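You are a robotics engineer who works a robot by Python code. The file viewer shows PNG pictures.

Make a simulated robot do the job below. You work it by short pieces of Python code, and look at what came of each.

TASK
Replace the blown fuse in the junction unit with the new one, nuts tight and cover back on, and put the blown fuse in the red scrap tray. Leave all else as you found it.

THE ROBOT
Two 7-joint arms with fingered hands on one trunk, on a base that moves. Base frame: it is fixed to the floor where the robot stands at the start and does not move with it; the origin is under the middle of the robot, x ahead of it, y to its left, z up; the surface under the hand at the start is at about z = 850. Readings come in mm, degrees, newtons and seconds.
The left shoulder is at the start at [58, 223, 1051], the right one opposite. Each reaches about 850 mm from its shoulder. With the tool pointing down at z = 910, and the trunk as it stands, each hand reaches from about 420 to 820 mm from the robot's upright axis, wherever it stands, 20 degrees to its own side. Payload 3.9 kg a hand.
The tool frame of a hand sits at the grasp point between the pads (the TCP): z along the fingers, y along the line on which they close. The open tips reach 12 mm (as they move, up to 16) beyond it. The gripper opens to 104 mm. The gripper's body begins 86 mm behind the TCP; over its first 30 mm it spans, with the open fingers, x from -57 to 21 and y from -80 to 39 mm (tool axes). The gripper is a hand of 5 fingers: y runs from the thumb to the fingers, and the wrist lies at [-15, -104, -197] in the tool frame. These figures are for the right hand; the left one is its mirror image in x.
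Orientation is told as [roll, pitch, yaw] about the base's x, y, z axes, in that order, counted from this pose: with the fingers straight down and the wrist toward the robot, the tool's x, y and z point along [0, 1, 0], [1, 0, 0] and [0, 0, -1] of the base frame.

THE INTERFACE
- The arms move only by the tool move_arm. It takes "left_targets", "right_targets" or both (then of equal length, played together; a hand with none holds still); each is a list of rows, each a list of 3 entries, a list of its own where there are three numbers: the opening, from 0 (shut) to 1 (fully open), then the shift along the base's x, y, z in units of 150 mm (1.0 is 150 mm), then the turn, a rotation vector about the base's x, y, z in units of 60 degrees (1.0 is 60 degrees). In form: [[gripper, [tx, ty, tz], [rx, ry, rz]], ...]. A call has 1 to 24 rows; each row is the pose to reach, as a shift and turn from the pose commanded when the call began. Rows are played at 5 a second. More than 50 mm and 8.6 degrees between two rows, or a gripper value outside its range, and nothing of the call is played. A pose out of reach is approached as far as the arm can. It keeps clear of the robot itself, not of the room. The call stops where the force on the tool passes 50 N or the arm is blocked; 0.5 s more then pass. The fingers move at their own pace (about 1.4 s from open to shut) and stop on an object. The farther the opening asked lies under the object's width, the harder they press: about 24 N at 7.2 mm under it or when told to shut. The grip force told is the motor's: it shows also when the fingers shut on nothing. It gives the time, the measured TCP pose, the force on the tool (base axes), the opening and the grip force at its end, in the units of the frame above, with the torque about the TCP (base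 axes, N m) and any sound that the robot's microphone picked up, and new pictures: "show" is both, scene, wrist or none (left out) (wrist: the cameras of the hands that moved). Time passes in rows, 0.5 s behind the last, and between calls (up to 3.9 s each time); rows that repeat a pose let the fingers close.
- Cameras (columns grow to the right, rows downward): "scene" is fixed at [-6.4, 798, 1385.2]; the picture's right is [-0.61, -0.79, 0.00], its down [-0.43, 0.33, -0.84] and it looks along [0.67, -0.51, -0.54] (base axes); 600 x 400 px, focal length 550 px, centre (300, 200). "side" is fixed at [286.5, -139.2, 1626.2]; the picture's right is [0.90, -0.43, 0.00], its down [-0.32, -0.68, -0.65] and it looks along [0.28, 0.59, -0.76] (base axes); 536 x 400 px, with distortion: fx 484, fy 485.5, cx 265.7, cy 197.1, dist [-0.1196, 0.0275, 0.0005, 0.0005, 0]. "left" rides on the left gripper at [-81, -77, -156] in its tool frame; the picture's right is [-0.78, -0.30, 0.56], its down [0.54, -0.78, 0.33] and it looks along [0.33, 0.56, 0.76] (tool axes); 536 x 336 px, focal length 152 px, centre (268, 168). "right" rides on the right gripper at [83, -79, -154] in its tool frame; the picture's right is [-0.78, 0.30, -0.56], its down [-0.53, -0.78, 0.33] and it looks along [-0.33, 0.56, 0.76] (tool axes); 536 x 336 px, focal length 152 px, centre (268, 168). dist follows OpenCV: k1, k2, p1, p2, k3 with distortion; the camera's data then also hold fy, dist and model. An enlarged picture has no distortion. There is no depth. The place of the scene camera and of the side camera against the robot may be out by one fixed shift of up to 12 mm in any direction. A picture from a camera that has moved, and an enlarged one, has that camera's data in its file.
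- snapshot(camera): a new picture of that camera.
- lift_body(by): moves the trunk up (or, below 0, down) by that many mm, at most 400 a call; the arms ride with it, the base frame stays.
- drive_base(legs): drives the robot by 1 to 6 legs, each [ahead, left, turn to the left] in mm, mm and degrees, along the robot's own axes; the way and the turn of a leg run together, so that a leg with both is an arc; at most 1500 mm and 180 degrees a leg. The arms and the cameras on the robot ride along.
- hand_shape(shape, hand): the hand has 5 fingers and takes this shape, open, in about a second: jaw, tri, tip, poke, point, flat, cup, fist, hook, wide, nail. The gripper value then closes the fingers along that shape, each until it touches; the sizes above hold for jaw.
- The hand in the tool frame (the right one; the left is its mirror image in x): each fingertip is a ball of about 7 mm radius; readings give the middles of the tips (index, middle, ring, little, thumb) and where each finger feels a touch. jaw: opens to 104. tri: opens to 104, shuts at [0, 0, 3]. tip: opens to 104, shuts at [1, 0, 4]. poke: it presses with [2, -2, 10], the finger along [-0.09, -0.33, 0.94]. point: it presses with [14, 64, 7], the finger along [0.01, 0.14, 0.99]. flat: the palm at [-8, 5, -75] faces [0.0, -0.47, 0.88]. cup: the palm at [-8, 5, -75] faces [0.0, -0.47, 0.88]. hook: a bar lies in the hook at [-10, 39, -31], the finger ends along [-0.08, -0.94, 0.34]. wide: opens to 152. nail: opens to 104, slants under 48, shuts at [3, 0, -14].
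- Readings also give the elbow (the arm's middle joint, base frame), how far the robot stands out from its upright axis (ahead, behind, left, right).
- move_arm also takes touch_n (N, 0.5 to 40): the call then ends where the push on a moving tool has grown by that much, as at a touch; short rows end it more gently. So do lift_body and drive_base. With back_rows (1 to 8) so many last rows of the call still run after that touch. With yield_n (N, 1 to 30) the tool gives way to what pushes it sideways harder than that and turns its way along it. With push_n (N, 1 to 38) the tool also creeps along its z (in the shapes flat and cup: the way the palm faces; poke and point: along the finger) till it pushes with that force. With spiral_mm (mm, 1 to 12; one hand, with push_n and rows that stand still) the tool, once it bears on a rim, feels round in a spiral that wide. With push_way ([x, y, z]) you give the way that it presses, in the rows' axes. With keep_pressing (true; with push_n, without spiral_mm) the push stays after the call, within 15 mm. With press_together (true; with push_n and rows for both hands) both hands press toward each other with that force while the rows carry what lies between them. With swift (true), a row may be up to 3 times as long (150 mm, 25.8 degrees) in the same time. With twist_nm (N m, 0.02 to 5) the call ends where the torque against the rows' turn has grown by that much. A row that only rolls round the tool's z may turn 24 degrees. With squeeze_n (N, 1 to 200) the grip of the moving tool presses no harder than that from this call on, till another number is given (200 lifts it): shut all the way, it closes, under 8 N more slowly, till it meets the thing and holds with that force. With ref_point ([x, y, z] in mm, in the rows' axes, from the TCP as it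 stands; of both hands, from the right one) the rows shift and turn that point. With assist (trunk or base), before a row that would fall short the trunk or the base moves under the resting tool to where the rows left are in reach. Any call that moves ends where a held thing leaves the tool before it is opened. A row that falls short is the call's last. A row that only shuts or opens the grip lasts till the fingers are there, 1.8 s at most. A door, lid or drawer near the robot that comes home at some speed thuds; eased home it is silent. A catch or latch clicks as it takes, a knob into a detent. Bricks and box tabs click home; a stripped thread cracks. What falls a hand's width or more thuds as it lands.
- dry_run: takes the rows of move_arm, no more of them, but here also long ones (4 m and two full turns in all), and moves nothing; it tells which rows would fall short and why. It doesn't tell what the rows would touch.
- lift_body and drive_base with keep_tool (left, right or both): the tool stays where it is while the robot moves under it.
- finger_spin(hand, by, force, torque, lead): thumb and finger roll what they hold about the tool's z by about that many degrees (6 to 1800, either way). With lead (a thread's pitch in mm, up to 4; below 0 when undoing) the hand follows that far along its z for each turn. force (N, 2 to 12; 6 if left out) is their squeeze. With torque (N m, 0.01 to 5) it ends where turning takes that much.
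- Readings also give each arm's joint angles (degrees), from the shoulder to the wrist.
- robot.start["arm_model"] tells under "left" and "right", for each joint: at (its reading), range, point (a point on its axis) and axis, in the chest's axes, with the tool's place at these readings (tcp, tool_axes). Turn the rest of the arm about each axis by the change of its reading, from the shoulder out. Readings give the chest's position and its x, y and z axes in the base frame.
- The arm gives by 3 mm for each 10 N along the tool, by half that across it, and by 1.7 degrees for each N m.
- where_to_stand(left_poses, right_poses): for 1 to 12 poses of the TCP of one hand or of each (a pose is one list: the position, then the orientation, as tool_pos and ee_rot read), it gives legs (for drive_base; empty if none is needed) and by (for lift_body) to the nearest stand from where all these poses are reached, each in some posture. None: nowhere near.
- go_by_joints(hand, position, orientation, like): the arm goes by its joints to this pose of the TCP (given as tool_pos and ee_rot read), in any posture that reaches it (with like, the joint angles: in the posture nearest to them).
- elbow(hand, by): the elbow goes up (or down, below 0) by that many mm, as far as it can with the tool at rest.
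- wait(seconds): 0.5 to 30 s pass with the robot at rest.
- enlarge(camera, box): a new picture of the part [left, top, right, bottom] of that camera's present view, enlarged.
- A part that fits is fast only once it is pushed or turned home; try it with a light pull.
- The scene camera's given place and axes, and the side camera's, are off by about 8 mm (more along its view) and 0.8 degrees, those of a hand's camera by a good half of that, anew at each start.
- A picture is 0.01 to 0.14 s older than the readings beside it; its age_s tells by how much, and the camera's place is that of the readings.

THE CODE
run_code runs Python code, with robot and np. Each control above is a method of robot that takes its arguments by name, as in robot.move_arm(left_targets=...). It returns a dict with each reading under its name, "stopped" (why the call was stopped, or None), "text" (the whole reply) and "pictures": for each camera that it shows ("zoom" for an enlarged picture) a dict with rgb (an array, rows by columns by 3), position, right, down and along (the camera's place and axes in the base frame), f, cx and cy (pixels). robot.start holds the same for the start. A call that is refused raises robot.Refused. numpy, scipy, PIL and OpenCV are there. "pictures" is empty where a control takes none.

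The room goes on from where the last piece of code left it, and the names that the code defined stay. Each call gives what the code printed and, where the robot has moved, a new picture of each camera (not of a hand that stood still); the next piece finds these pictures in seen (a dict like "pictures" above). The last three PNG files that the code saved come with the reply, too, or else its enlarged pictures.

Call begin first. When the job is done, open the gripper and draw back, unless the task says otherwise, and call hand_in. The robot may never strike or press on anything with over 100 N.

Request:
begin()

```text
The code runs in /workdir/runs/start0.
t: 0.0
left_tool_pos: [341.6, 381.7, 1090.2]
left_ee_rot: [-0.1, 0.0, 0.1]
left_wrist_force: [0.3, -0.1, -0.2]
left_moment: [0.02, -0.01, -0.02]
left_grip_width: 103.3
left_grasp_force: 0.0
left_shape: jaw
left_fingertips: [[-5.4, 58.0, 3.0], [11.0, 58.8, 4.4], [28.1, 59.8, 0.2], [43.1, 57.2, -19.0], [-0.6, -58.5, 2.0]]
left_joint angles: [27.7, 95.6, 32.1, 121.4, 101.5, -98.3, 34.6]
left_elbow: [61.5, 548.0, 1096.3]
right_tool_pos: [434.6, -30.4, 1111.4]
right_ee_rot: [-0.1, 0.1, 0.0]
right_wrist_force: [0.3, -0.2, 1.0]
right_moment: [0.03, 0.04, 0.01]
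right_grip_width: 103.5
right_grasp_force: 0.0
right_shape: jaw
right_fingertips: [[6.1, 58.3, 2.9], [-11.4, 58.9, 4.0], [-28.1, 58.9, -0.5], [-42.3, 56.3, -19.1], [0.0, -59.1, 2.3]]
right_joint angles: [120.4, 19.6, -62.7, 105.2, -100.1, 114.4, -100.3]
right_elbow: [349.9, -313.7, 1174.4]
trunk travel left (down, up): [-175.0, 216.0]
robot x, y, heading: [0.8, -2.3, -0.2]
stands out: [512.0, 424.0, 620.0, 384.0]
chest position: [18.7, 1.5, 1057.1]
chest axes: [[0.9859, -0.0003, -0.1674], [0.0, 1.0, -0.0017], [0.1674, 0.0017, 0.9859]]
at 0 s; pictures: scene, right, left, side
```

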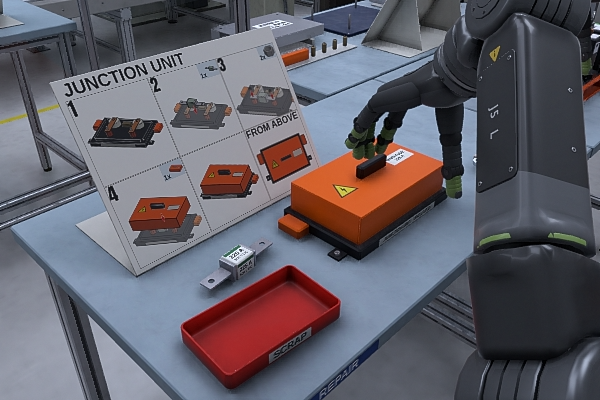

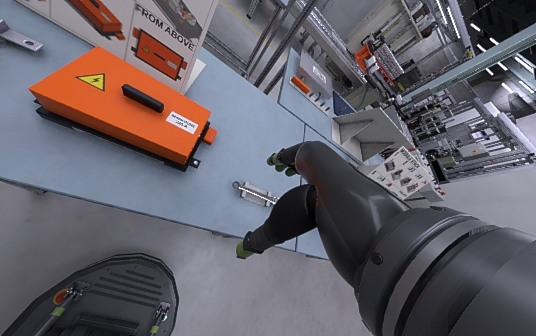

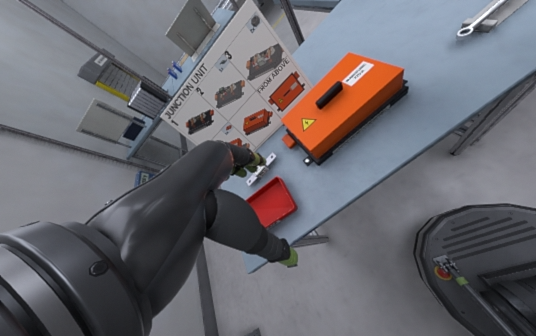

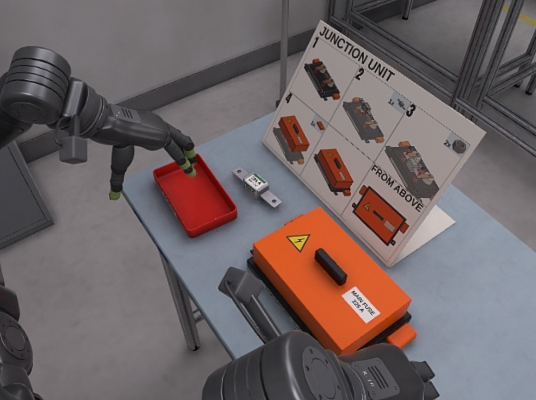

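```python
from PIL import Image
def sv(p,name): Image.fromarray(p['rgb']).save(name)
print(robot.start.keys())
r=robot.enlarge(camera='scene',box=[50,25,330,275]); sv(r['pictures']['zoom'],'a.png'); print(r['text'])
r=robot.enlarge(camera='scene',box=[260,130,470,280]); sv(r['pictures']['zoom'],'b.png')
r=robot.enlarge(camera='right',box=[210,160,300,230]); sv(r['pictures']['zoom'],'c.png')
print({k:v for k,v in r['pictures']['zoom'].items() if k!='rgb'})
print(robot.start['arm_model'])
```

```text
dict_keys(['stopped', 'text', 't', 'left_tool_pos', 'left_ee_rot', 'left_wrist_force', 'left_moment', 'left_grip_width', 'left_grasp_force', 'left_shape', 'left_fingertips', 'left_joint angles', 'left_elbow', 'right_tool_pos', 'right_ee_rot', 'right_wrist_force', 'right_moment', 'right_grip_width', 'right_grasp_force', 'right_shape', 'right_fingertips', 'right_joint angles', 'right_elbow', 'trunk travel left (down, up)', 'robot x, y, heading', 'stands out', 'chest position', 'chest axes', 'pictures', 'arm_model'])
1.60 times; it has an f, cx and cy of its own
{'position': array([ 358.4,   52.6, 1265.1]), 'right': array([ 0.2959, -0.7749,  0.5585]), 'down': array([-0.7779, -0.5348, -0.33  ]), 'along': array([ 0.5544, -0.3368, -0.761 ]), 'f': 729.8, 'cx': 330.4, 'cy': 38.4, 'age_s': 0.047}
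{'left': {'at': [27.66, 95.65, 32.13, 121.37, 101.47, -98.32, 34.63], 'range': [[-66.0, 170.0], [-23.0, 147.0], [-147.0, 147.0], [2.0, 144.0], [-164.0, 164.0], [-115.0, 115.0], [-172.0, 172.0]], 'point': [[38.9, 151.8, 0.8], [38.9, 221.3, 0.9], [34.4, 319.1, 9.6], [33.9, 546.2, 47.2], [82.3, 508.1, 124.5], [175.6, 392.1, 266.3], [215.6, 392.2, 228.6]], 'axis': [[0.0003, -1.0, -0.0017], [0.8853, -0.0005, 0.465], [0.046, -0.995, -0.0888], [0.8627, 0.0844, -0.4986], [-0.4539, 0.5637, -0.69], [-0.3899, -0.822, -0.4151], [-0.7271, -0.0018, 0.6865]], 'slides': [False, False, False, False, False, False, False], 'tcp': [311.7, 377.6, 89.4], 'tool_axes': [[-0.0003, 1.0, 0.0023], [0.9859, -0.0001, 0.1675], [0.1675, 0.0023, -0.9859]]}, 'right': {'at': [120.36, 19.6, -62.68, 105.19, -100.12, 114.42, -100.28], 'range': [[-66.0, 170.0], [-23.0, 147.0], [-147.0, 147.0], [2.0, 144.0], [-164.0, 164.0], [-115.0, 115.0], [-172.0, 172.0]], 'point': [[39.0, -155.3, 0.2], [39.0, -224.8, 0.1], [118.9, -257.8, 46.9], [305.7, -318.1, 167.1], [303.2, -233.6, 218.3], [264.3, -49.6, 301.4], [304.3, -49.5, 263.6]], 'axis': [[0.0003, -1.0, -0.0017], [0.5062, 0.0016, -0.8624], [0.8126, -0.336, 0.4763], [-0.5823, -0.4336, 0.6877], [-0.1893, 0.8949, 0.404], [-0.676, 0.1797, -0.7146], [0.7267, 0.0019, -0.687]], 'slides': [False, False, False, False, False, False, False], 'tcp': [400.2, -34.2, 124.4], 'tool_axes': [[-0.0005, 1.0, 0.0022], [0.986, 0.0001, 0.1669], [0.1669, 0.0022, -0.986]]}}
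at 0 s; pictures: a.png, b.png, c.png
```

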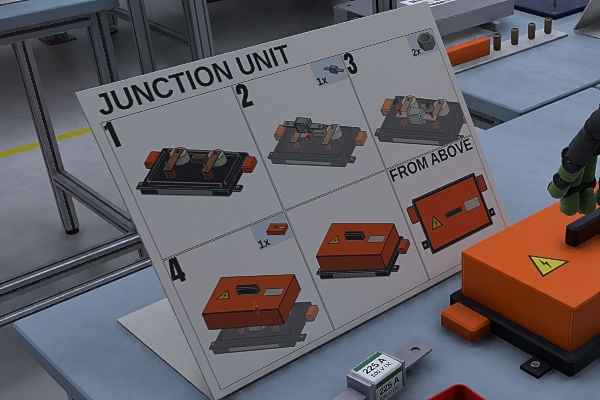

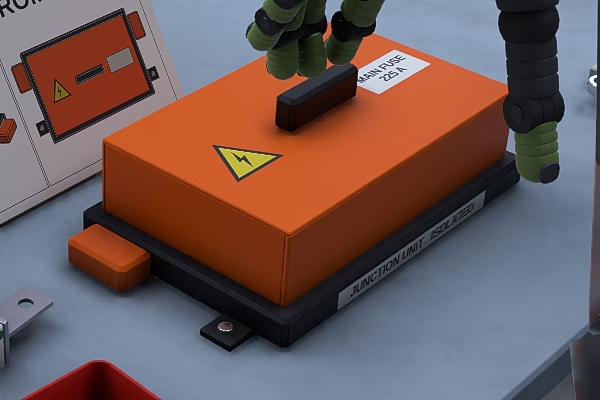

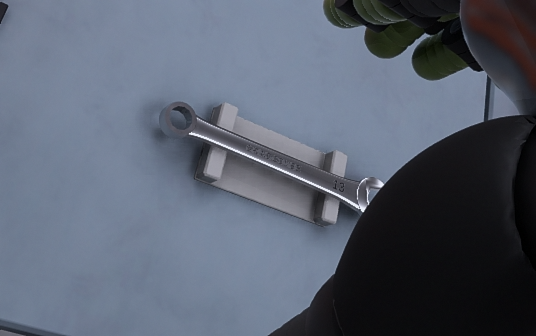

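```python
import cv2
from scipy.spatial.transform import Rotation as Rot
def Z(cam,box,name=None):
    r=robot.enlarge(camera=cam,box=list(box)); p=r['pictures']['zoom']
    if name: sv(p,name)
    return p
def ray(p,u,v):
    x=(u-p['cx'])/p['f']; y=(v-p['cy'])/p.get('fy',p['f'])
    if 'dist' in p and p['dist'] is not None:
        K=np.array([[p['f'],0,p['cx']],[0,p.get('fy',p['f']),p['cy']],[0,0,1]])
        x,y=cv2.undistortPoints(np.array([[[u,v]]],float),K,np.array(p['dist'],float))[0,0]
    d=np.array(p['right'])*x+np.array(p['down'])*y+np.array(p['along'])
    return np.array(p['position'],float),d/np.linalg.norm(d)
def onz(p,u,v,z):
    o,d=ray(p,u,v); return o+d*(z-o[2])/d[2]
def tri(*obs):
    A=np.zeros((3,3));b=np.zeros(3);rs=[]
    for p,u,v in obs:
        o,d=ray(p,u,v);M=np.eye(3)-np.outer(d,d);A+=M;b+=M@o;rs.append((o,M))
    X=np.linalg.solve(A,b)
    return X,[round(float(np.linalg.norm(M@(X-o))),1) for o,M in rs]
def proj(p,X):
    d=np.array(X,float)-p['position']; z=d@p['along']
    x=d@p['right']/z;y=d@p['down']/z
    if 'dist' in p and p['dist'] is not None:
        k1,k2,p1,p2,k3=p['dist'];r2=x*x+y*y;s=1+k1*r2+k2*r2*r2+k3*r2**3
        x,y=x*s+2*p1*x*y+p2*(r2+2*x*x),y*s+p1*(r2+2*y*y)+2*p2*x*y
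    return np.array([p['cx']+p['f']*x,p['cy']+p.get('fy',p['f'])*y])
np.set_printoptions(precision=1,suppress=True,linewidth=150)
S0=robot.start['pictures']
Z('scene',[80,100,180,167],'a.png');Z('scene',[150,55,250,135],'b.png');Z('scene',[215,40,305,125],'c.png')
```

```text
at 0 s; pictures: a.png, b.png, c.png
```

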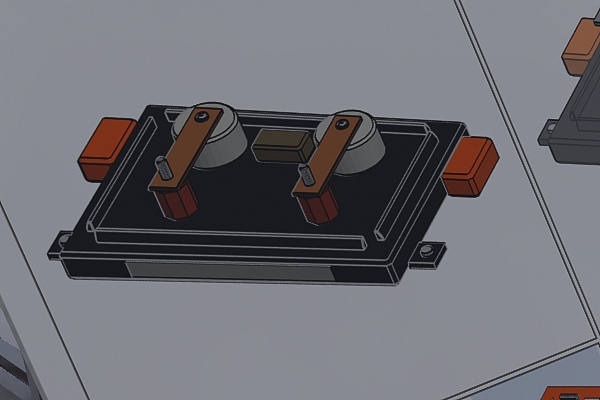

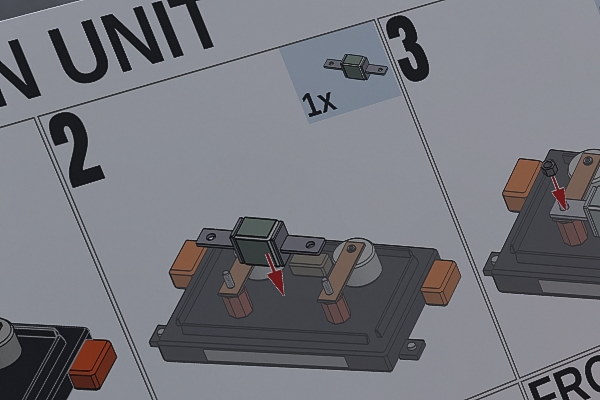

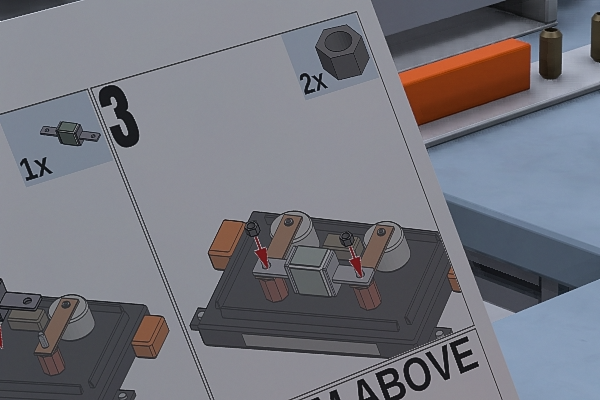

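```python
Z('scene',[190,225,290,300],'a.png');Z('side',[220,150,310,220],'b.png');Z('left',[440,0,536,60],'c.png')
for n,(u,v) in dict(trayc=(260,325),fuse=(237,268),cornerfront=(360,250)).items(): print(n,onz(S0['scene'],u,v,850))
print(onz(S0['right'],236,184,865),onz(S0['right'],273,201,865))
```

```text
trayc [445.4 517.5 850. ]
fuse [565.1 478.6 850. ]
cornerfront [483.9 300.3 850. ]
[538.1 -48.1 865. ] [ 552.6 -182.5  865. ]
at 0 s; pictures: a.png, b.png, c.png
```

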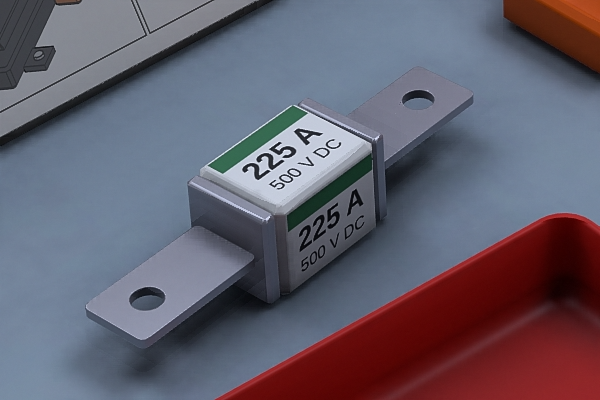

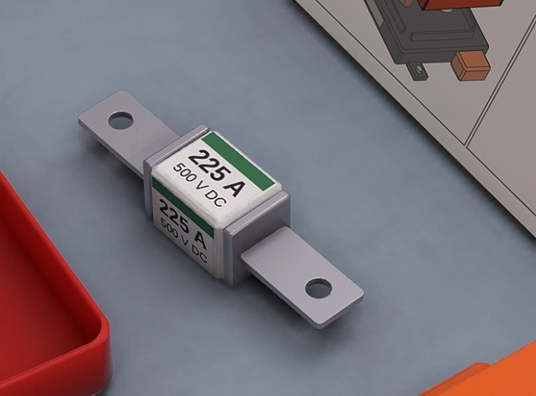

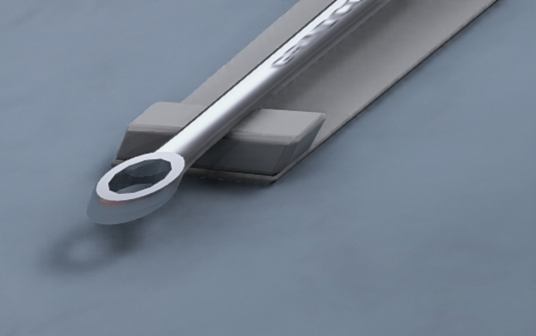

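```python
pR=Z('right',[20,30,230,180],'a.png');pL=Z('left',[270,40,420,175],'b.png');pS=Z('side',[240,195,425,360],'c.png')
pC=Z('scene',[260,130,470,280])
for p in (pR,pL,pS,pC): print(p['rgb'].shape)
```

```text
(336, 536, 3)
(336, 536, 3)
(396, 536, 3)
(400, 600, 3)
at 0 s; pictures: a.png, b.png, c.png
```

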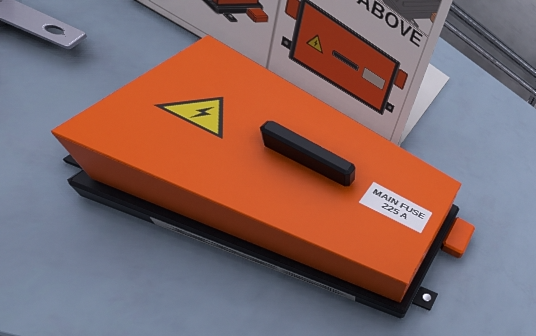

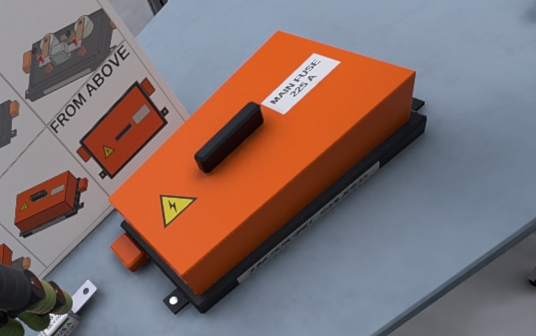

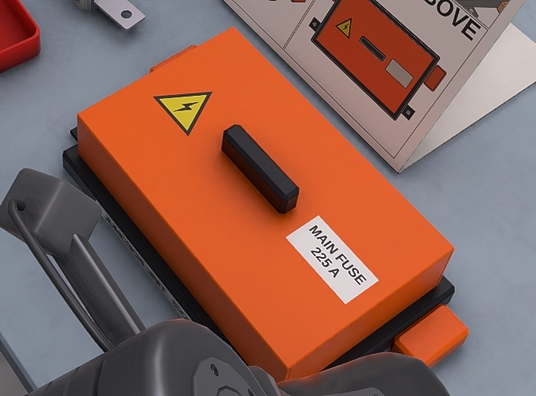

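```python
pts=dict(NL=[(52,131),(186,276),(78,113),(290,235)],FL=[(208,35),(109,198),(233,26),(104,139)],FR=[(461,184),(278,31),(453,250),None],NR=[(408,286),(415,72),(289,372),None],
 tri1=[(156,105),(161,195),(154,97),(244,180)],tri2=[(223,97),(197,198),(212,91),(281,156)],tri3=[(222,138),(164,227),(187,135),(213,145)],
 scrL=[None,(173,300),None,(226,327)])
pts['tri1']=[(156,105),(164,227),(154,97),(241,180)];pts['tri2']=[(223,97),(161,195),(212,91),(213,145)];pts['tri3']=[(222,138),(197,198),(187,135),(281,156)]
for k,v in pts.items():
    ob=[(p,*q) for p,q in zip((pR,pL,pS,pC),v) if q]
    print(k,*tri(*ob), tri(*ob[:2]))
print(onz(pR,426,297,856))
```

```text
NL [472.3 318.5 926.2] [2.1, 5.6, 7.4, 2.9] (array([469.6, 319. , 925.8]), [3.3, 3.3])
FL [617.6 341.2 928.6] [3.0, 3.3, 8.1, 5.0] (array([617. , 343.9, 925.9]), [0.7, 0.7])
FR [661.2 108.3 922. ] [7.9, 3.2, 6.3] (array([645.6, 111.7, 933.5]), [1.7, 1.7])
NR [512.6  83.1 923.4] [7.6, 2.9, 7.3] (array([502.8,  87.8, 934.2]), [0.2, 0.2])
tri1 [530.1 306.8 929.5] [1.8, 3.4, 6.8, 5.1] (array([530.1, 309.9, 926.9]), [0.2, 0.2])
tri2 [571.4 292.5 928.4] [2.9, 3.1, 8.2, 4.7] (array([569.2, 294.4, 927.4]), [0.2, 0.2])
tri3 [537.4 266.7 927.4] [2.8, 2.0, 6.6, 4.0] (array([535. , 268.2, 928.1]), [0.1, 0.1])
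scrL [486.1 347.  865.8] [0.1, 0.1] (array([486.1, 347. , 865.8]), [0.1, 0.1])
[536.1  73.3 856. ]
at 0 s; pictures: none, as the robot has not moved
```

```python
def projN(p,X):
    d=X-np.array(p['position']); z=d@np.array(p['along'])
    z=np.where(z>1,z,np.nan)
    x=d@np.array(p['right'])/z;y=d@np.array(p['down'])/z
    if p.get('dist') is not None:
        k1,k2,p1,p2,k3=p['dist'];r2=x*x+y*y;s=1+k1*r2+k2*r2*r2+k3*r2**3
        x,y=x*s+2*p1*x*y+p2*(r2+2*x*x),y*s+p1*(r2+2*y*y)+2*p2*x*y
    return p['cx']+p['f']*x,p['cy']+p.get('fy',p['f'])*y
def ortho(p,x0,x1,y0,y1,z,s,grid=50,name=None):
    # up = +x, left = +y ; s px per mm
    H=int((x1-x0)*s);W=int((y1-y0)*s)
    X=x1-(np.arange(H)+.5)/s;Y=y1-(np.arange(W)+.5)/s
    P=np.stack([np.repeat(X[:,None],W,1),np.repeat(Y[None],H,0),np.full((H,W),z)],-1)
    u,v=projN(p,P)
    im=cv2.remap(p['rgb'],np.nan_to_num(u,nan=-9).astype('f4'),np.nan_to_num(v,nan=-9).astype('f4'),cv2.INTER_CUBIC)
    im=np.ascontiguousarray(im)
    if grid:
        ov=im.copy()
        for x in np.arange(np.ceil(x0/grid)*grid,x1,grid):
            r=int(round((x1-x)*s-.5));cv2.line(ov,(0,r),(W,r),(255,255,0),1);cv2.putText(im,str(int(x)),(0,r-2),0,.38,(255,255,0),1);cv2.putText(ov,str(int(x)),(0,r-2),0,.38,(255,255,0),1)
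        for y in np.arange(np.ceil(y0/grid)*grid,y1,grid):
            c=int(round((y1-y)*s-.5));cv2.line(ov,(c,0),(c,H),(255,255,0),1);cv2.putText(im,str(int(y)),(c+2,10),0,.38,(255,255,0),1);cv2.putText(ov,str(int(y)),(c+2,10),0,.38,(255,255,0),1)
        im=cv2.addWeighted(im,.65,ov,.35,0)
    if name: Image.fromarray(im).save(name)
    return im
ortho(S0['right'],250,1050,-500,700,850,.8,100,'a.png');ortho(S0['side'],250,1050,-500,700,850,.8,100,'b.png');ortho(S0['scene'],250,1050,-500,700,850,.8,100,'c.png');
```

```text
at 0 s; pictures: a.png, b.png, c.png
```

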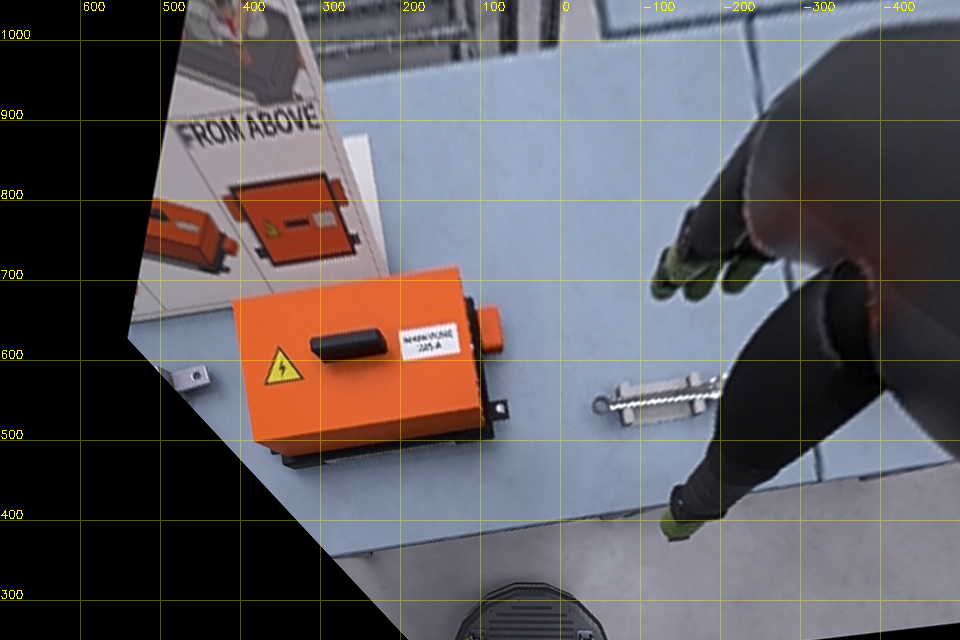

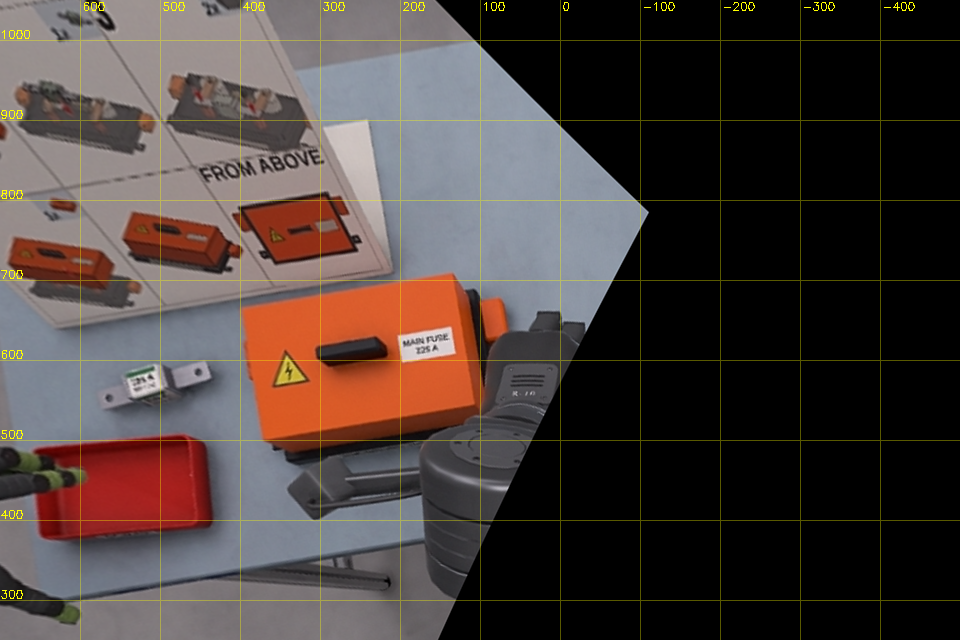

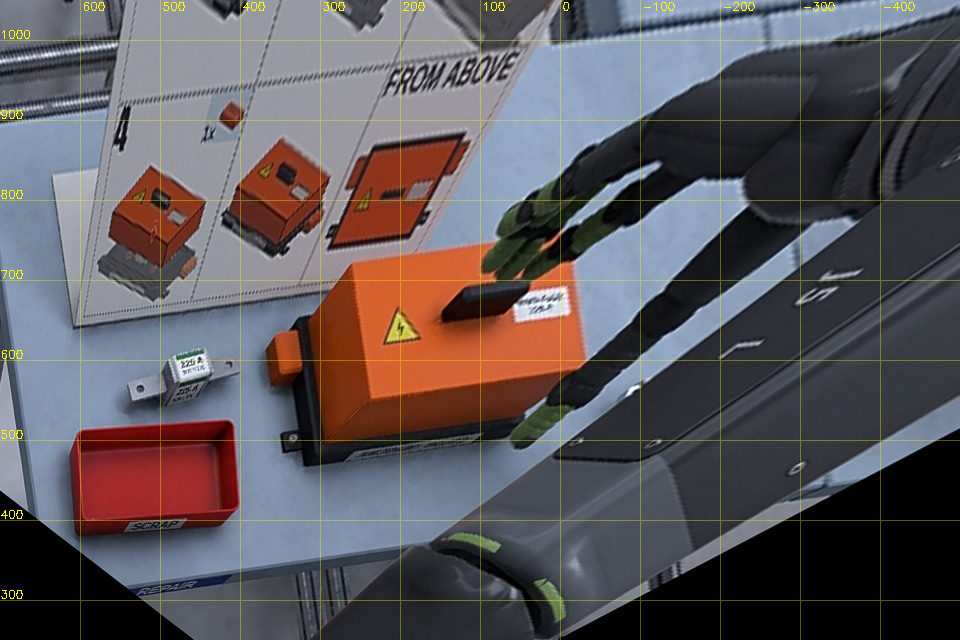

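```python
R0=np.array([[0,1,0],[1,0,0],[0,0,-1]],float).T
def RM(rpy): return Rot.from_euler('xyz',rpy,degrees=True).as_matrix()@R0
def RPY(R): return Rot.from_matrix(R@R0.T).as_euler('xyz',degrees=True)
ST=dict(robot.start); G={'left':1.0,'right':1.0}
def upd(r):
    for k,v in r.items():
        if k not in('pictures',): ST[k]=v
    return r
def pos(h): return np.array(ST[h+'_tool_pos'],float)
def rot(h): return RM(ST[h+'_ee_rot'])
def rep(h,r=None):
    print(h,'t',ST['t'],'pos',pos(h),'rot',ST[h+'_ee_rot'],'F',ST[h+'_wrist_force'],'M',ST[h+'_moment'],'w',ST[h+'_grip_width'],'gf',ST[h+'_grasp_force'],'stop:',ST['stopped'])
def mkrows(h,P,rpy=None,g=None,step=40,astep=7,hold=0):
    p0=pos(h);Rc=rot(h)
    d=np.array(P,float)-p0 if P is not None else np.zeros(3)
    rv=np.zeros(3) if rpy is None else np.degrees(Rot.from_matrix(RM(rpy)@Rc.T).as_rotvec())
    n=max(1,int(np.ceil(np.linalg.norm(d)/step)),int(np.ceil(np.linalg.norm(rv)/astep)))
    if g is None: g=G[h]
    rows=[[float(g),(d*(i+1)/n/150).tolist(),(rv*(i+1)/n/60).tolist()] for i in range(n)]
    return rows+[rows[-1]]*hold
def go(h,P=None,rpy=None,g=None,step=40,astep=7,hold=0,quiet=False,**kw):
    while True:
        rows=mkrows(h,P,rpy,g,step,astep,hold)
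        more=len(rows)>24
        r=upd(robot.move_arm(**{h+'_targets':rows[:24]},**kw))
        if g is not None: G[h]=g
        if not more or r['stopped']: break
        if np.linalg.norm(pos(h)-np.array(P if P is not None else pos(h)))<1 : break
    if not quiet: rep(h); extra(r)
    return r
def extra(r):
    keys=[k for k in robot.start if k not in('text',)]
    for l in r['text'].split('\n'):
        if not any(l.startswith(k+':') for k in keys): print('   >',l)
def rel(h,d,**kw):
    rows=[]; return go(h,pos(h)+np.array(d,float),**kw)
def dry(h,P,rpy=None):
    r=robot.dry_run(**{h+'_targets':mkrows(h,P,rpy,step=100,astep=20)}); print(r['text'])
dry('right',[560,214,1030],[0,0,9])
dry('right',[560,214,940],[0,0,9])
dry('right',[745,-80,920],[0,0,9])
print(robot.where_to_stand(right_poses=[[560,214,1030,0,0,9],[560,214,940,0,0,9],[745,-80,920,0,0,9],[745,-80,1030,0,0,9]])['text'])
```

```text
right hand would fall short: row 3 (row 3: the arm would meet the robot's body; short by 5.0 mm and 0.0 degrees; another posture of the arm reaches the last pose; with assist the robot looks for a place from which the rows are in reach)
right fingertips at the last pose, as now bent (base frame): [[616.0, 228.0, 1028.0], [620.0, 211.0, 1027.0], [623.0, 194.0, 1031.0], [623.0, 179.0, 1050.0], [502.0, 204.0, 1029.0]]
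every row is in reach
right fingertips at the last pose, as now bent (base frame): [[616.0, 228.0, 938.0], [620.0, 211.0, 937.0], [623.0, 194.0, 941.0], [623.0, 179.0, 960.0], [502.0, 204.0, 939.0]]
every row is in reach
right fingertips at the last pose, as now bent (base frame): [[801.0, -66.0, 918.0], [805.0, -83.0, 917.0], [808.0, -100.0, 921.0], [808.0, -115.0, 940.0], [687.0, -90.0, 919.0]]
legs: [[150.0, 75.0, 0.0]]
by: 0.0
at 0 s; pictures: scene, side
```

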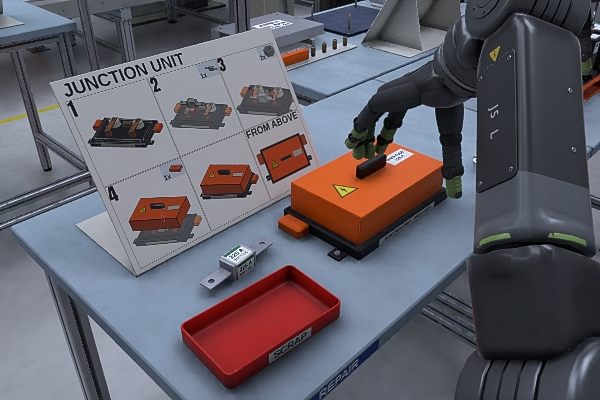

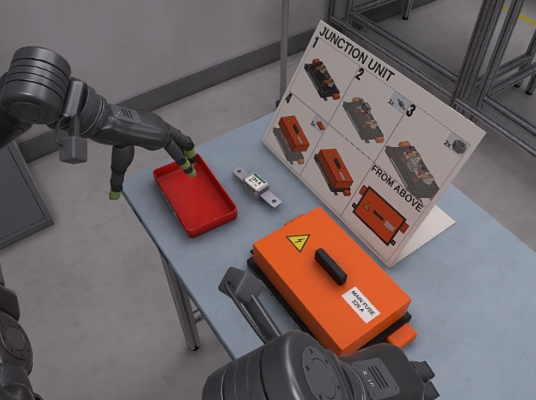

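```python
from scipy.optimize import least_squares
AM=robot.start['arm_model']
def fk(h,q):
    m=AM[h];R=np.eye(3);t=np.zeros(3);pts=[]
    for i in range(7):
        a=np.array(m['axis'][i]);a/=np.linalg.norm(a);p=np.array(m['point'][i])
        pts.append(R@p+t)
        Ri=Rot.from_rotvec(a*np.radians(q[i]-m['at'][i])).as_matrix()
        t=R@(p-Ri@p)+t;R=R@Ri
    return R@np.array(m['tcp'])+t,R@np.array(m['tool_axes']).T,pts
def chest(): return np.array(ST['chest position'],float),np.array(ST['chest axes'],float).T
def ik(h,P,rpy,q0,C=None,w=0.02):
    cp,cR=C if C else chest()
    Pt=cR.T@(np.array(P)-cp);Rt=cR.T@RM(rpy);rg=np.array(AM[h]['range'])
    mid=rg.mean(1);hw=(rg[:,1]-rg[:,0])/2
    def f(q):
        p,R,_=fk(h,q)
        return np.r_[p-Pt,Rot.from_matrix(R@Rt.T).as_rotvec()*300,((q-mid)/hw)**3*w*50]
    s=least_squares(f,np.clip(q0,rg[:,0]+1,rg[:,1]-1),bounds=(rg[:,0],rg[:,1]))
    q=s.x;el=cR@fk(h,q)[2][3]+cp
    return q,np.linalg.norm(s.fun[:6]),np.minimum(q-rg[:,0],rg[:,1]-q).min(),el
cp,cR=chest()
for h in('left','right'):
    p,R,pts=fk(h,ST[h+'_joint angles']);print(cR@p+cp,pos(h),[cR@x+cp for x in pts])
qn={'right':np.array([40,50,-30,90,-90,70,-30.]),'left':np.array([40,50,30,90,90,-70,30.])}
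for dz in(0,100,200):
  for dy in (0,200):
    C=(cp+[0,dy,dz],cR);print('dz',dz,'dy',dy)
    for P,rp in [([560,214,1030],[0,0,9]),([745,-80,920],[0,0,9]),([550,-120,875],[0,0,9]),([520,260,910],[0,0,9]),([520,260,910],[0,0,50]),([440,260,910],[0,0,-60])]:
        print(P,rp,*ik('right',P,rp,qn['right'],C))
```

```text
[ 340.9  378.9 1092.3] [ 341.6  381.7 1090.2] [array([  57.2,  153.3, 1051.1]), array([  57.2,  222.8, 1051.1]), array([  54.2,  320.6, 1060.2]), array([  60.1,  547.8, 1096.8]), array([ 120.7,  509.8, 1165. ]), array([ 236.4,  394. , 1289.4]), array([ 269.5,  394. , 1245.5])]
[ 434.   -32.6 1112.9] [ 434.6  -30.4 1111.4] [array([  57.2, -153.8, 1051. ]), array([  57.2, -223.3, 1051.1]), array([ 143.8, -256.3, 1083.9]), array([ 348. , -316.4, 1171.4]), array([ 354.1, -231.8, 1222.1]), array([ 329.6,  -47.6, 1310.2]), array([ 362.7,  -47.6, 1266.2])]
dz 0 dy 0
[560, 214, 1030] [0, 0, 9] [ 124.4  -21.4  -92.3   44.7  -97.1   78.7 -120.7] 0.012953173738153861 1.6219028303897751 [ 327.8  -85.2 1175.2]
[745, -80, 920] [0, 0, 9] [ 107.3    9.7  -93.6   42.8  -99.5   60.5 -152.1] 0.005953000172002215 19.859137598771326 [ 380.7 -258.9 1093.7]
[550, -120, 875] [0, 0, 9] [ 107.8   40.9  -96.5  109.  -117.8   69.2 -114.3] 0.001039022590659138 35.03482653907922 [ 315.5 -422.7 1086.1]
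[520, 260, 910] [0, 0, 9] [ 108.3  -23.   -90.    57.4 -116.9   79.2 -105.6] 9.033610538913672 3.94361876487892e-10 [ 347.5  -76.8 1095.5]
[520, 260, 910] [0, 0, 50] [104.2 -15.8 -85.1  58.6  75.4 -62.1  28.1] 0.006265021343485155 7.167824711220355 [ 365.7 -114.7 1077.9]
[440, 260, 910] [0, 0, -60] [111.7 -23.  -90.   67.1 -99.1 110.6 -35.5] 95.72701136575289 1.0871303857129533e-12 [ 344.4  -76.8 1112.5]
dz 0 dy 200
[560, 214, 1030] [0, 0, 9] [ 126.    16.2  -93.8   87.   -97.8   77.8 -115.8] 0.0012070666407309834 37.19032717130244 [ 344.5  -95.4 1192.3]
[745, -80, 920] [0, 0, 9] [ 107.5   30.4  -93.9   46.1  -90.1   58.  -172. ] 1.6552951361771069 7.801475021551596e-10 [ 347.2 -172.  1089.9]
[550, -120, 875] [0, 0, 9] [  99.7   68.1  -86.3  105.7 -108.1   61.6 -147. ] 0.002201657649616254 25.009658316753445 [ 198.1 -319.7 1052.6]
[520, 260, 910] [0, 0, 9] [ 117.3   11.1 -100.1   97.8 -110.7   74.   -96.9] 0.0010983323219984644 34.13570252862241 [ 368.   -67.2 1146.8]
[520, 260, 910] [0, 0, 50] [ 148.7   -3.2 -147.    95.3   -9.9   13.8  161.1] 0.011358880747084863 5.684341886080802e-14 [ 283.7    6.1 1286.8]
[440, 260, 910] [0, 0, -60] [ 130.2  -11.3 -110.7   86.1  -76.1   99.8  -32.7] 0.005483033672547113 11.650011357116473 [ 334.1   59.6 1206.6]
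dz 100 dy 0
[560, 214, 1030] [0, 0, 9] [ 113.9  -18.4  -95.7   55.4 -107.2   74.2 -110.9] 0.008194400073089803 4.576787956917368 [ 352.7 -100.8 1224.6]
[745, -80, 920] [0, 0, 9] [  98.9   10.3  -97.    44.4 -104.2   51.7 -147.8] 0.005004855114802454 24.249809177099195 [ 383.  -262.4 1144.6]
[550, -120, 875] [0, 0, 9] [  94.9   40.2  -98.5  107.3 -132.1   63.7 -109.7] 0.0020652534701413347 31.948135255328538 [ 319.2 -419.4 1126.6]
[520, 260, 910] [0, 0, 9] [  92.6  -23.   -90.    57.6 -132.7   77.2 -103.9] 8.759849818267607 7.043965410957753e-11 [ 348.7  -76.8 1115.1]
[520, 260, 910] [0, 0, 50] [ 90.6 -15.7 -85.7  59.1  62.2 -57.9  29. ] 0.006003008610006549 7.310962395202333 [ 363.6 -115.5 1104.3]
[440, 260, 910] [0, 0, -60] [  93.5  -23.   -90.    67.8 -116.8  111.   -34.8] 95.4763982007859 7.337597196510615e-10 [ 349.2  -76.8 1120. ]
dz 100 dy 200
[560, 214, 1030] [0, 0, 9] [ 116.9   17.6  -98.4   94.3 -108.9   72.4 -107.3] 0.0007935470598261473 40.637982194520376 [ 361.8 -103.6 1243.1]
[745, -80, 920] [0, 0, 9] [  96.5   30.9  -90.6   46.6  -95.8   49.9 -171.1] 0.009699322871727102 0.9031659550566928 [ 348.3 -174.1 1135.2]
[550, -120, 875] [0, 0, 9] [  88.7   67.   -90.6  104.  -119.    49.4 -141.6] 0.0015652242893646347 30.42557246769755 [ 200.8 -317.1 1123.3]
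[520, 260, 910] [0, 0, 9] [ 105.9   10.3 -104.9   98.2 -124.1   71.   -91. ] 0.0016593399427062229 33.25214594531333 [ 381.6  -62.5 1181.5]
[520, 260, 910] [0, 0, 50] [ 85.4  19.5 -79.8  95.7  61.  -63.   27.2] 0.00045589575760296306 42.48298762319354 [ 363.9 -114.  1077.1]
[440, 260, 910] [0, 0, -60] [ 115.3  -12.5 -113.6   86.5  -88.1   98.2  -25.9] 0.005534784628711318 10.48484164014504 [ 363.4   65.6 1228.9]
dz 200 dy 0
[560, 214, 1030] [0, 0, 9] [ 102.1  -18.2  -99.    57.4 -118.5   70.1 -105.4] 0.007397979440922897 4.8040329890991025 [ 362.  -102.2 1261.2]
[745, -80, 920] [0, 0, 9] [  89.3    6.2  -98.8   35.4 -106.3   42.3 -149.4] 0.008519481355776477 22.62324562043915 [ 379.2 -239.1 1189.7]
[550, -120, 875] [0, 0, 9] [  81.7   37.5  -98.9   99.8 -145.    57.2 -106.8] 0.0034835459013377486 19.00451246308026 [ 315.2 -406.8 1164.5]
[520, 260, 910] [0, 0, 9] [  77.7  -23.   -90.    53.1 -147.2   71.3 -104.4] 14.240099898651467 2.766817885913042e-09 [ 329.7  -76.8 1141.6]
[520, 260, 910] [0, 0, 50] [ 77.4 -17.6 -85.1  51.8  51.4 -51.4  25.1] 0.007437900601036339 5.360607505476068 [ 341.2 -105.  1136.9]
[440, 260, 910] [0, 0, -60] [  76.3  -23.   -90.    64.2 -135.5  108.4  -37.8] 97.20541384530911 1.581561548391619e-09 [ 326.9  -76.8 1134.9]
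dz 200 dy 200
[560, 214, 1030] [0, 0, 9] [ 106.3   17.4 -102.7   95.8 -121.6   68.  -100.8] 0.0012590295492925776 40.35820597246418 [ 374.  -102.4 1284. ]
[745, -80, 920] [0, 0, 9] [  90.    27.5  -99.9   41.   -90.1   37.1 -172. ] 4.226707503768633 4.8686388254282065e-11 [ 352.1 -157.1 1197.8]
[550, -120, 875] [0, 0, 9] [  77.3   62.4  -93.    96.6 -130.7   38.4 -135.1] 0.0012404174766407986 33.34581171821665 [ 213.6 -304.3 1185.7]
[520, 260, 910] [0, 0, 9] [  93.2    8.7 -108.5   92.7 -137.2   67.3  -88.1] 0.0026180912098157485 26.832186894292818 [ 381.1  -54.3 1208.4]
[520, 260, 910] [0, 0, 50] [ 69.8  17.6 -76.   90.2  49.  -58.8  21.3] 0.0004329793137601392 40.59744587090271 [ 335.6 -103.8 1097. ]
[440, 260, 910] [0, 0, -60] [  98.3  -13.  -115.6   80.9 -102.8   98.5  -24. ] 0.005665668447897646 9.968689582670159 [ 372.    68.2 1235.1]
at 0 s; pictures: none, as the robot has not moved
```

```python
r=upd(robot.lift_body(by=120));print(r['text'])
r=upd(robot.drive_base(legs=[[0,190,0]]));print(r['text'])
```

```text
t: 2.0
left_tool_pos: [342.0, 382.3, 1210.5]
left_ee_rot: [-0.1, -0.1, 0.0]
left_wrist_force: [0.0, 0.0, 0.1]
left_moment: [-0.01, 0.03, -0.03]
left_grip_width: 103.3
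left_grasp_force: 0.1
left_shape: jaw
left_fingertips: [[-5.4, 58.0, 3.0], [11.0, 58.8, 4.4], [28.1, 59.8, 0.2], [43.1, 57.2, -19.0], [-0.6, -58.5, 2.0]]
left_joint angles: [23.4, 106.5, 16.1, 117.9, 104.0, -82.3, 31.5]
left_elbow: [3.8, 536.4, 1277.6]
right_tool_pos: [435.4, -30.3, 1232.4]
right_ee_rot: [0.1, 0.1, 0.1]
right_wrist_force: [-0.3, -0.3, 0.3]
right_moment: [-0.01, -0.01, 0.01]
right_grip_width: 103.5
right_grasp_force: 0.1
right_shape: jaw
right_fingertips: [[6.1, 58.3, 2.9], [-11.4, 58.9, 4.0], [-28.1, 58.9, -0.5], [-42.3, 56.3, -19.1], [0.0, -59.1, 2.3]]
right_joint angles: [116.5, 21.6, -71.6, 100.0, -99.5, 105.1, -104.6]
right_elbow: [303.2, -325.9, 1310.4]
trunk travel left (down, up): [-295.0, 96.0]
robot x, y, heading: [0.8, -2.3, -0.2]
stands out: [512.0, 372.0, 613.0, 391.0]
chest position: [-19.7, 1.4, 1177.9]
chest axes: [[0.9993, -0.0001, -0.0371], [0.0, 1.0, -0.0017], [0.0371, 0.0017, 0.9993]]
t: 4.5
left_tool_pos: [341.5, 572.3, 1210.8]
left_ee_rot: [-0.1, -0.1, -0.1]
left_wrist_force: [-0.2, 0.4, -0.2]
left_moment: [0.01, 0.02, 0.01]
left_grip_width: 103.3
left_grasp_force: 0.2
left_shape: jaw
left_fingertips: [[-5.4, 58.0, 3.0], [11.0, 58.8, 4.4], [28.1, 59.8, 0.2], [43.1, 57.2, -19.0], [-0.6, -58.5, 2.0]]
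left_joint angles: [23.2, 106.8, 16.3, 118.0, 104.1, -82.1, 31.6]
left_elbow: [4.3, 728.7, 1277.5]
right_tool_pos: [434.3, 161.3, 1231.3]
right_ee_rot: [0.0, 0.0, 0.1]
right_wrist_force: [0.3, 0.4, 0.6]
right_moment: [0.0, 0.0, 0.04]
right_grip_width: 103.5
right_grasp_force: 0.0
right_shape: jaw
right_fingertips: [[6.1, 58.3, 2.9], [-11.4, 58.9, 4.0], [-28.1, 58.9, -0.5], [-42.3, 56.3, -19.1], [0.0, -59.1, 2.3]]
right_joint angles: [116.6, 21.6, -71.6, 100.0, -99.5, 105.2, -104.7]
right_elbow: [303.3, -132.1, 1313.9]
trunk travel left (down, up): [-293.0, 98.0]
robot x, y, heading: [0.8, 189.5, 0.0]
stands out: [511.0, 372.0, 612.0, 392.0]
chest position: [-18.2, 194.4, 1178.2]
chest axes: [[0.9993, -0.0002, -0.0366], [0.0002, 1.0, -0.0013], [0.0366, 0.0013, 0.9993]]
at 4 s; pictures: scene, right, left, side
```

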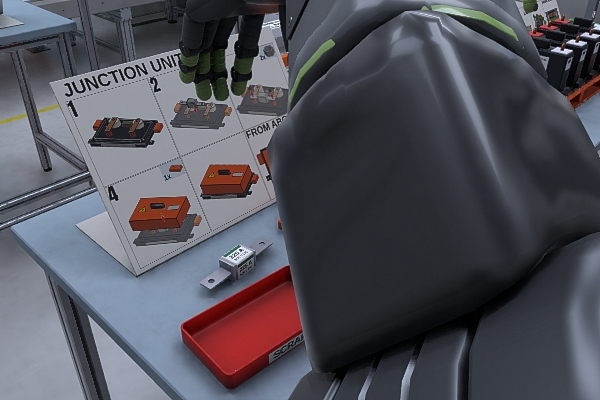

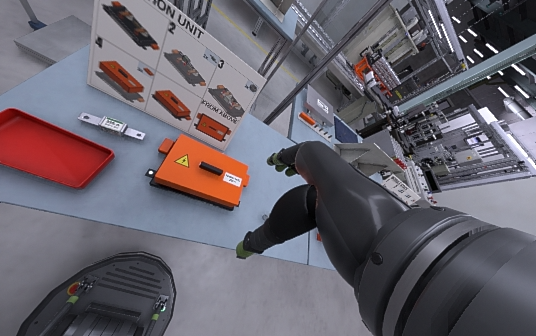

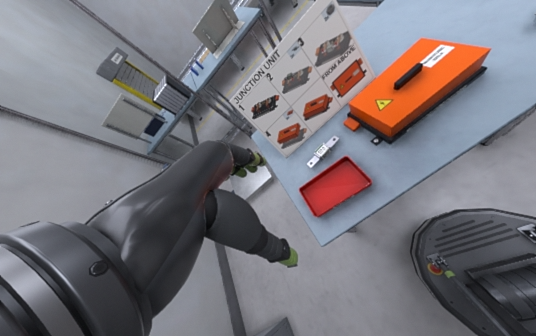

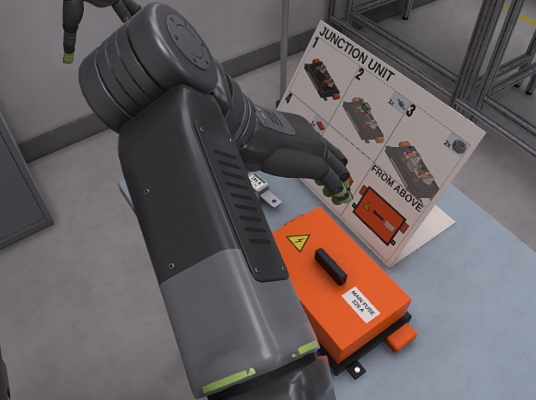

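```python
def look(h,X,half=60,name=None,pts=None):
    # enlarged picture of hand camera around world point X (half: mm radius)
    s=robot.snapshot(camera=h); p=s['pictures'][h]
    if pts is None:
        uv=proj(p,X); d=np.array(X)-p['position']; z=d@p['along']
        hh=max(28,half*p['f']/z*np.linalg.norm(d)/z); hw=hh*536/336
    else:
        U=np.array([proj(p,x) for x in pts]);lo=U.min(0);hi=U.max(0);uv=(lo+hi)/2
        hh=max(28,(hi-lo)[1]/2+2,((hi-lo)[0]/2+2)*336/536);hw=hh*536/336
    W,H=536,336
    hw=min(hw,W/2);hh=min(hh,H/2)
    u=np.clip(uv[0],hw,W-hw);v=np.clip(uv[1],hh,H-hh)
    q=Z(h,[int(round(u-hw)),int(round(v-hh)),int(round(u+hw)),int(round(v+hh))],name)
    q['tp']=pos(h);q['tR']=rot(h);q['hand']=h
    return q
CALR=[]
feat=[[528,312,927],[575,296,927],[537,262,927],[555,170,927],[595,175,927],[600,108,927],[565,102,927]]
for P,rp in [([500,120,1100],[0,0,0]),([520,100,1020],[0,0,9]),([560,110,1010],[0,0,-30]),([570,170,1010],[0,0,20]),([540,130,1020],[15,0,-10])]:
    go('right',P,rp,hold=2)
    print(ST['right_joint angles'])
    CALR.append(look('right',None,pts=feat))
Image.fromarray(np.vstack([np.hstack([CALR[0]['rgb'][:330],CALR[1]['rgb'][:330]]),np.hstack([CALR[2]['rgb'][:330],CALR[3]['rgb'][:330]])])).save('a.png')
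print([c['rgb'].shape for c in CALR])
```

```text
right t 6.6 pos [ 501.4  118.5 1103.8] rot [0.0, 0.0, 0.1] F [0.0, -0.1, 0.0] M [0.0, 0.02, 0.01] w 103.7 gf 0.1 stop: None
   > left_mean force: [-0.02, 0.03, 0.1]
   > right_mean force: [0.11, 0.0, -0.21]
   > right joints allow a turn about the tool's z of: [130.0, -50.0]
[104.5, 30.8, -83.0, 104.7, -111.8, 89.6, -107.3]
right t 7.6 pos [ 519.6  100.9 1017.3] rot [-0.1, 0.1, 8.8] F [0.7, 0.6, -0.2] M [-0.04, 0.0, -0.01] w 103.7 gf 0.0 stop: None
   > left_mean force: [0.52, -0.07, 0.2]
   > right_mean force: [0.36, 0.25, -0.36]
   > right joints allow a turn about the tool's z of: [160.0, -40.0]
[95.2, 36.1, -87.2, 105.8, -119.1, 76.4, -116.0]
right t 9.5 pos [ 559.1  109.4 1010.4] rot [0.0, -0.3, -30.1] F [0.7, 0.4, -0.6] M [-0.02, -0.02, -0.02] w 103.7 gf 0.1 stop: None
   > left_mean force: [0.59, -0.08, -0.02]
   > right_mean force: [0.11, -0.28, -0.33]
   > right joints allow a turn about the tool's z of: [90.0, -70.0]
[95.5, 20.7, -89.5, 89.8, -123.9, 96.8, -83.8]
right t 11.6 pos [ 571.2  170.9 1010. ] rot [0.0, 0.1, 20.4] F [0.1, 0.1, 0.2] M [-0.01, 0.01, 0.01] w 103.7 gf 0.1 stop: None
   > left_mean force: [-0.47, 0.36, 0.1]
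   > right_mean force: [-0.07, 0.07, -0.17]
   > right joints allow a turn about the tool's z of: [110.0, -20.0]
[93.8, 23.7, -87.0, 87.7, -115.3, 67.5, -131.7]
right t 13.3 pos [ 539.5  129.7 1018.9] rot [15.2, 0.0, -10.5] F [-0.3, -0.4, -0.1] M [0.0, 0.03, 0.01] w 103.7 gf 0.1 stop: None
   > left_mean force: [0.02, -0.07, 0.26]
   > right_mean force: [0.22, -0.22, 0.65]
   > right joints allow a turn about the tool's z of: [300.0, -50.0]
[91.2, 33.5, -83.9, 103.8, -124.5, 76.9, -91.7]
[(336, 536, 3), (336, 536, 3), (336, 536, 3), (336, 536, 3), (336, 536, 3)]
at 13 s; pictures: scene, right, side, a.png
```

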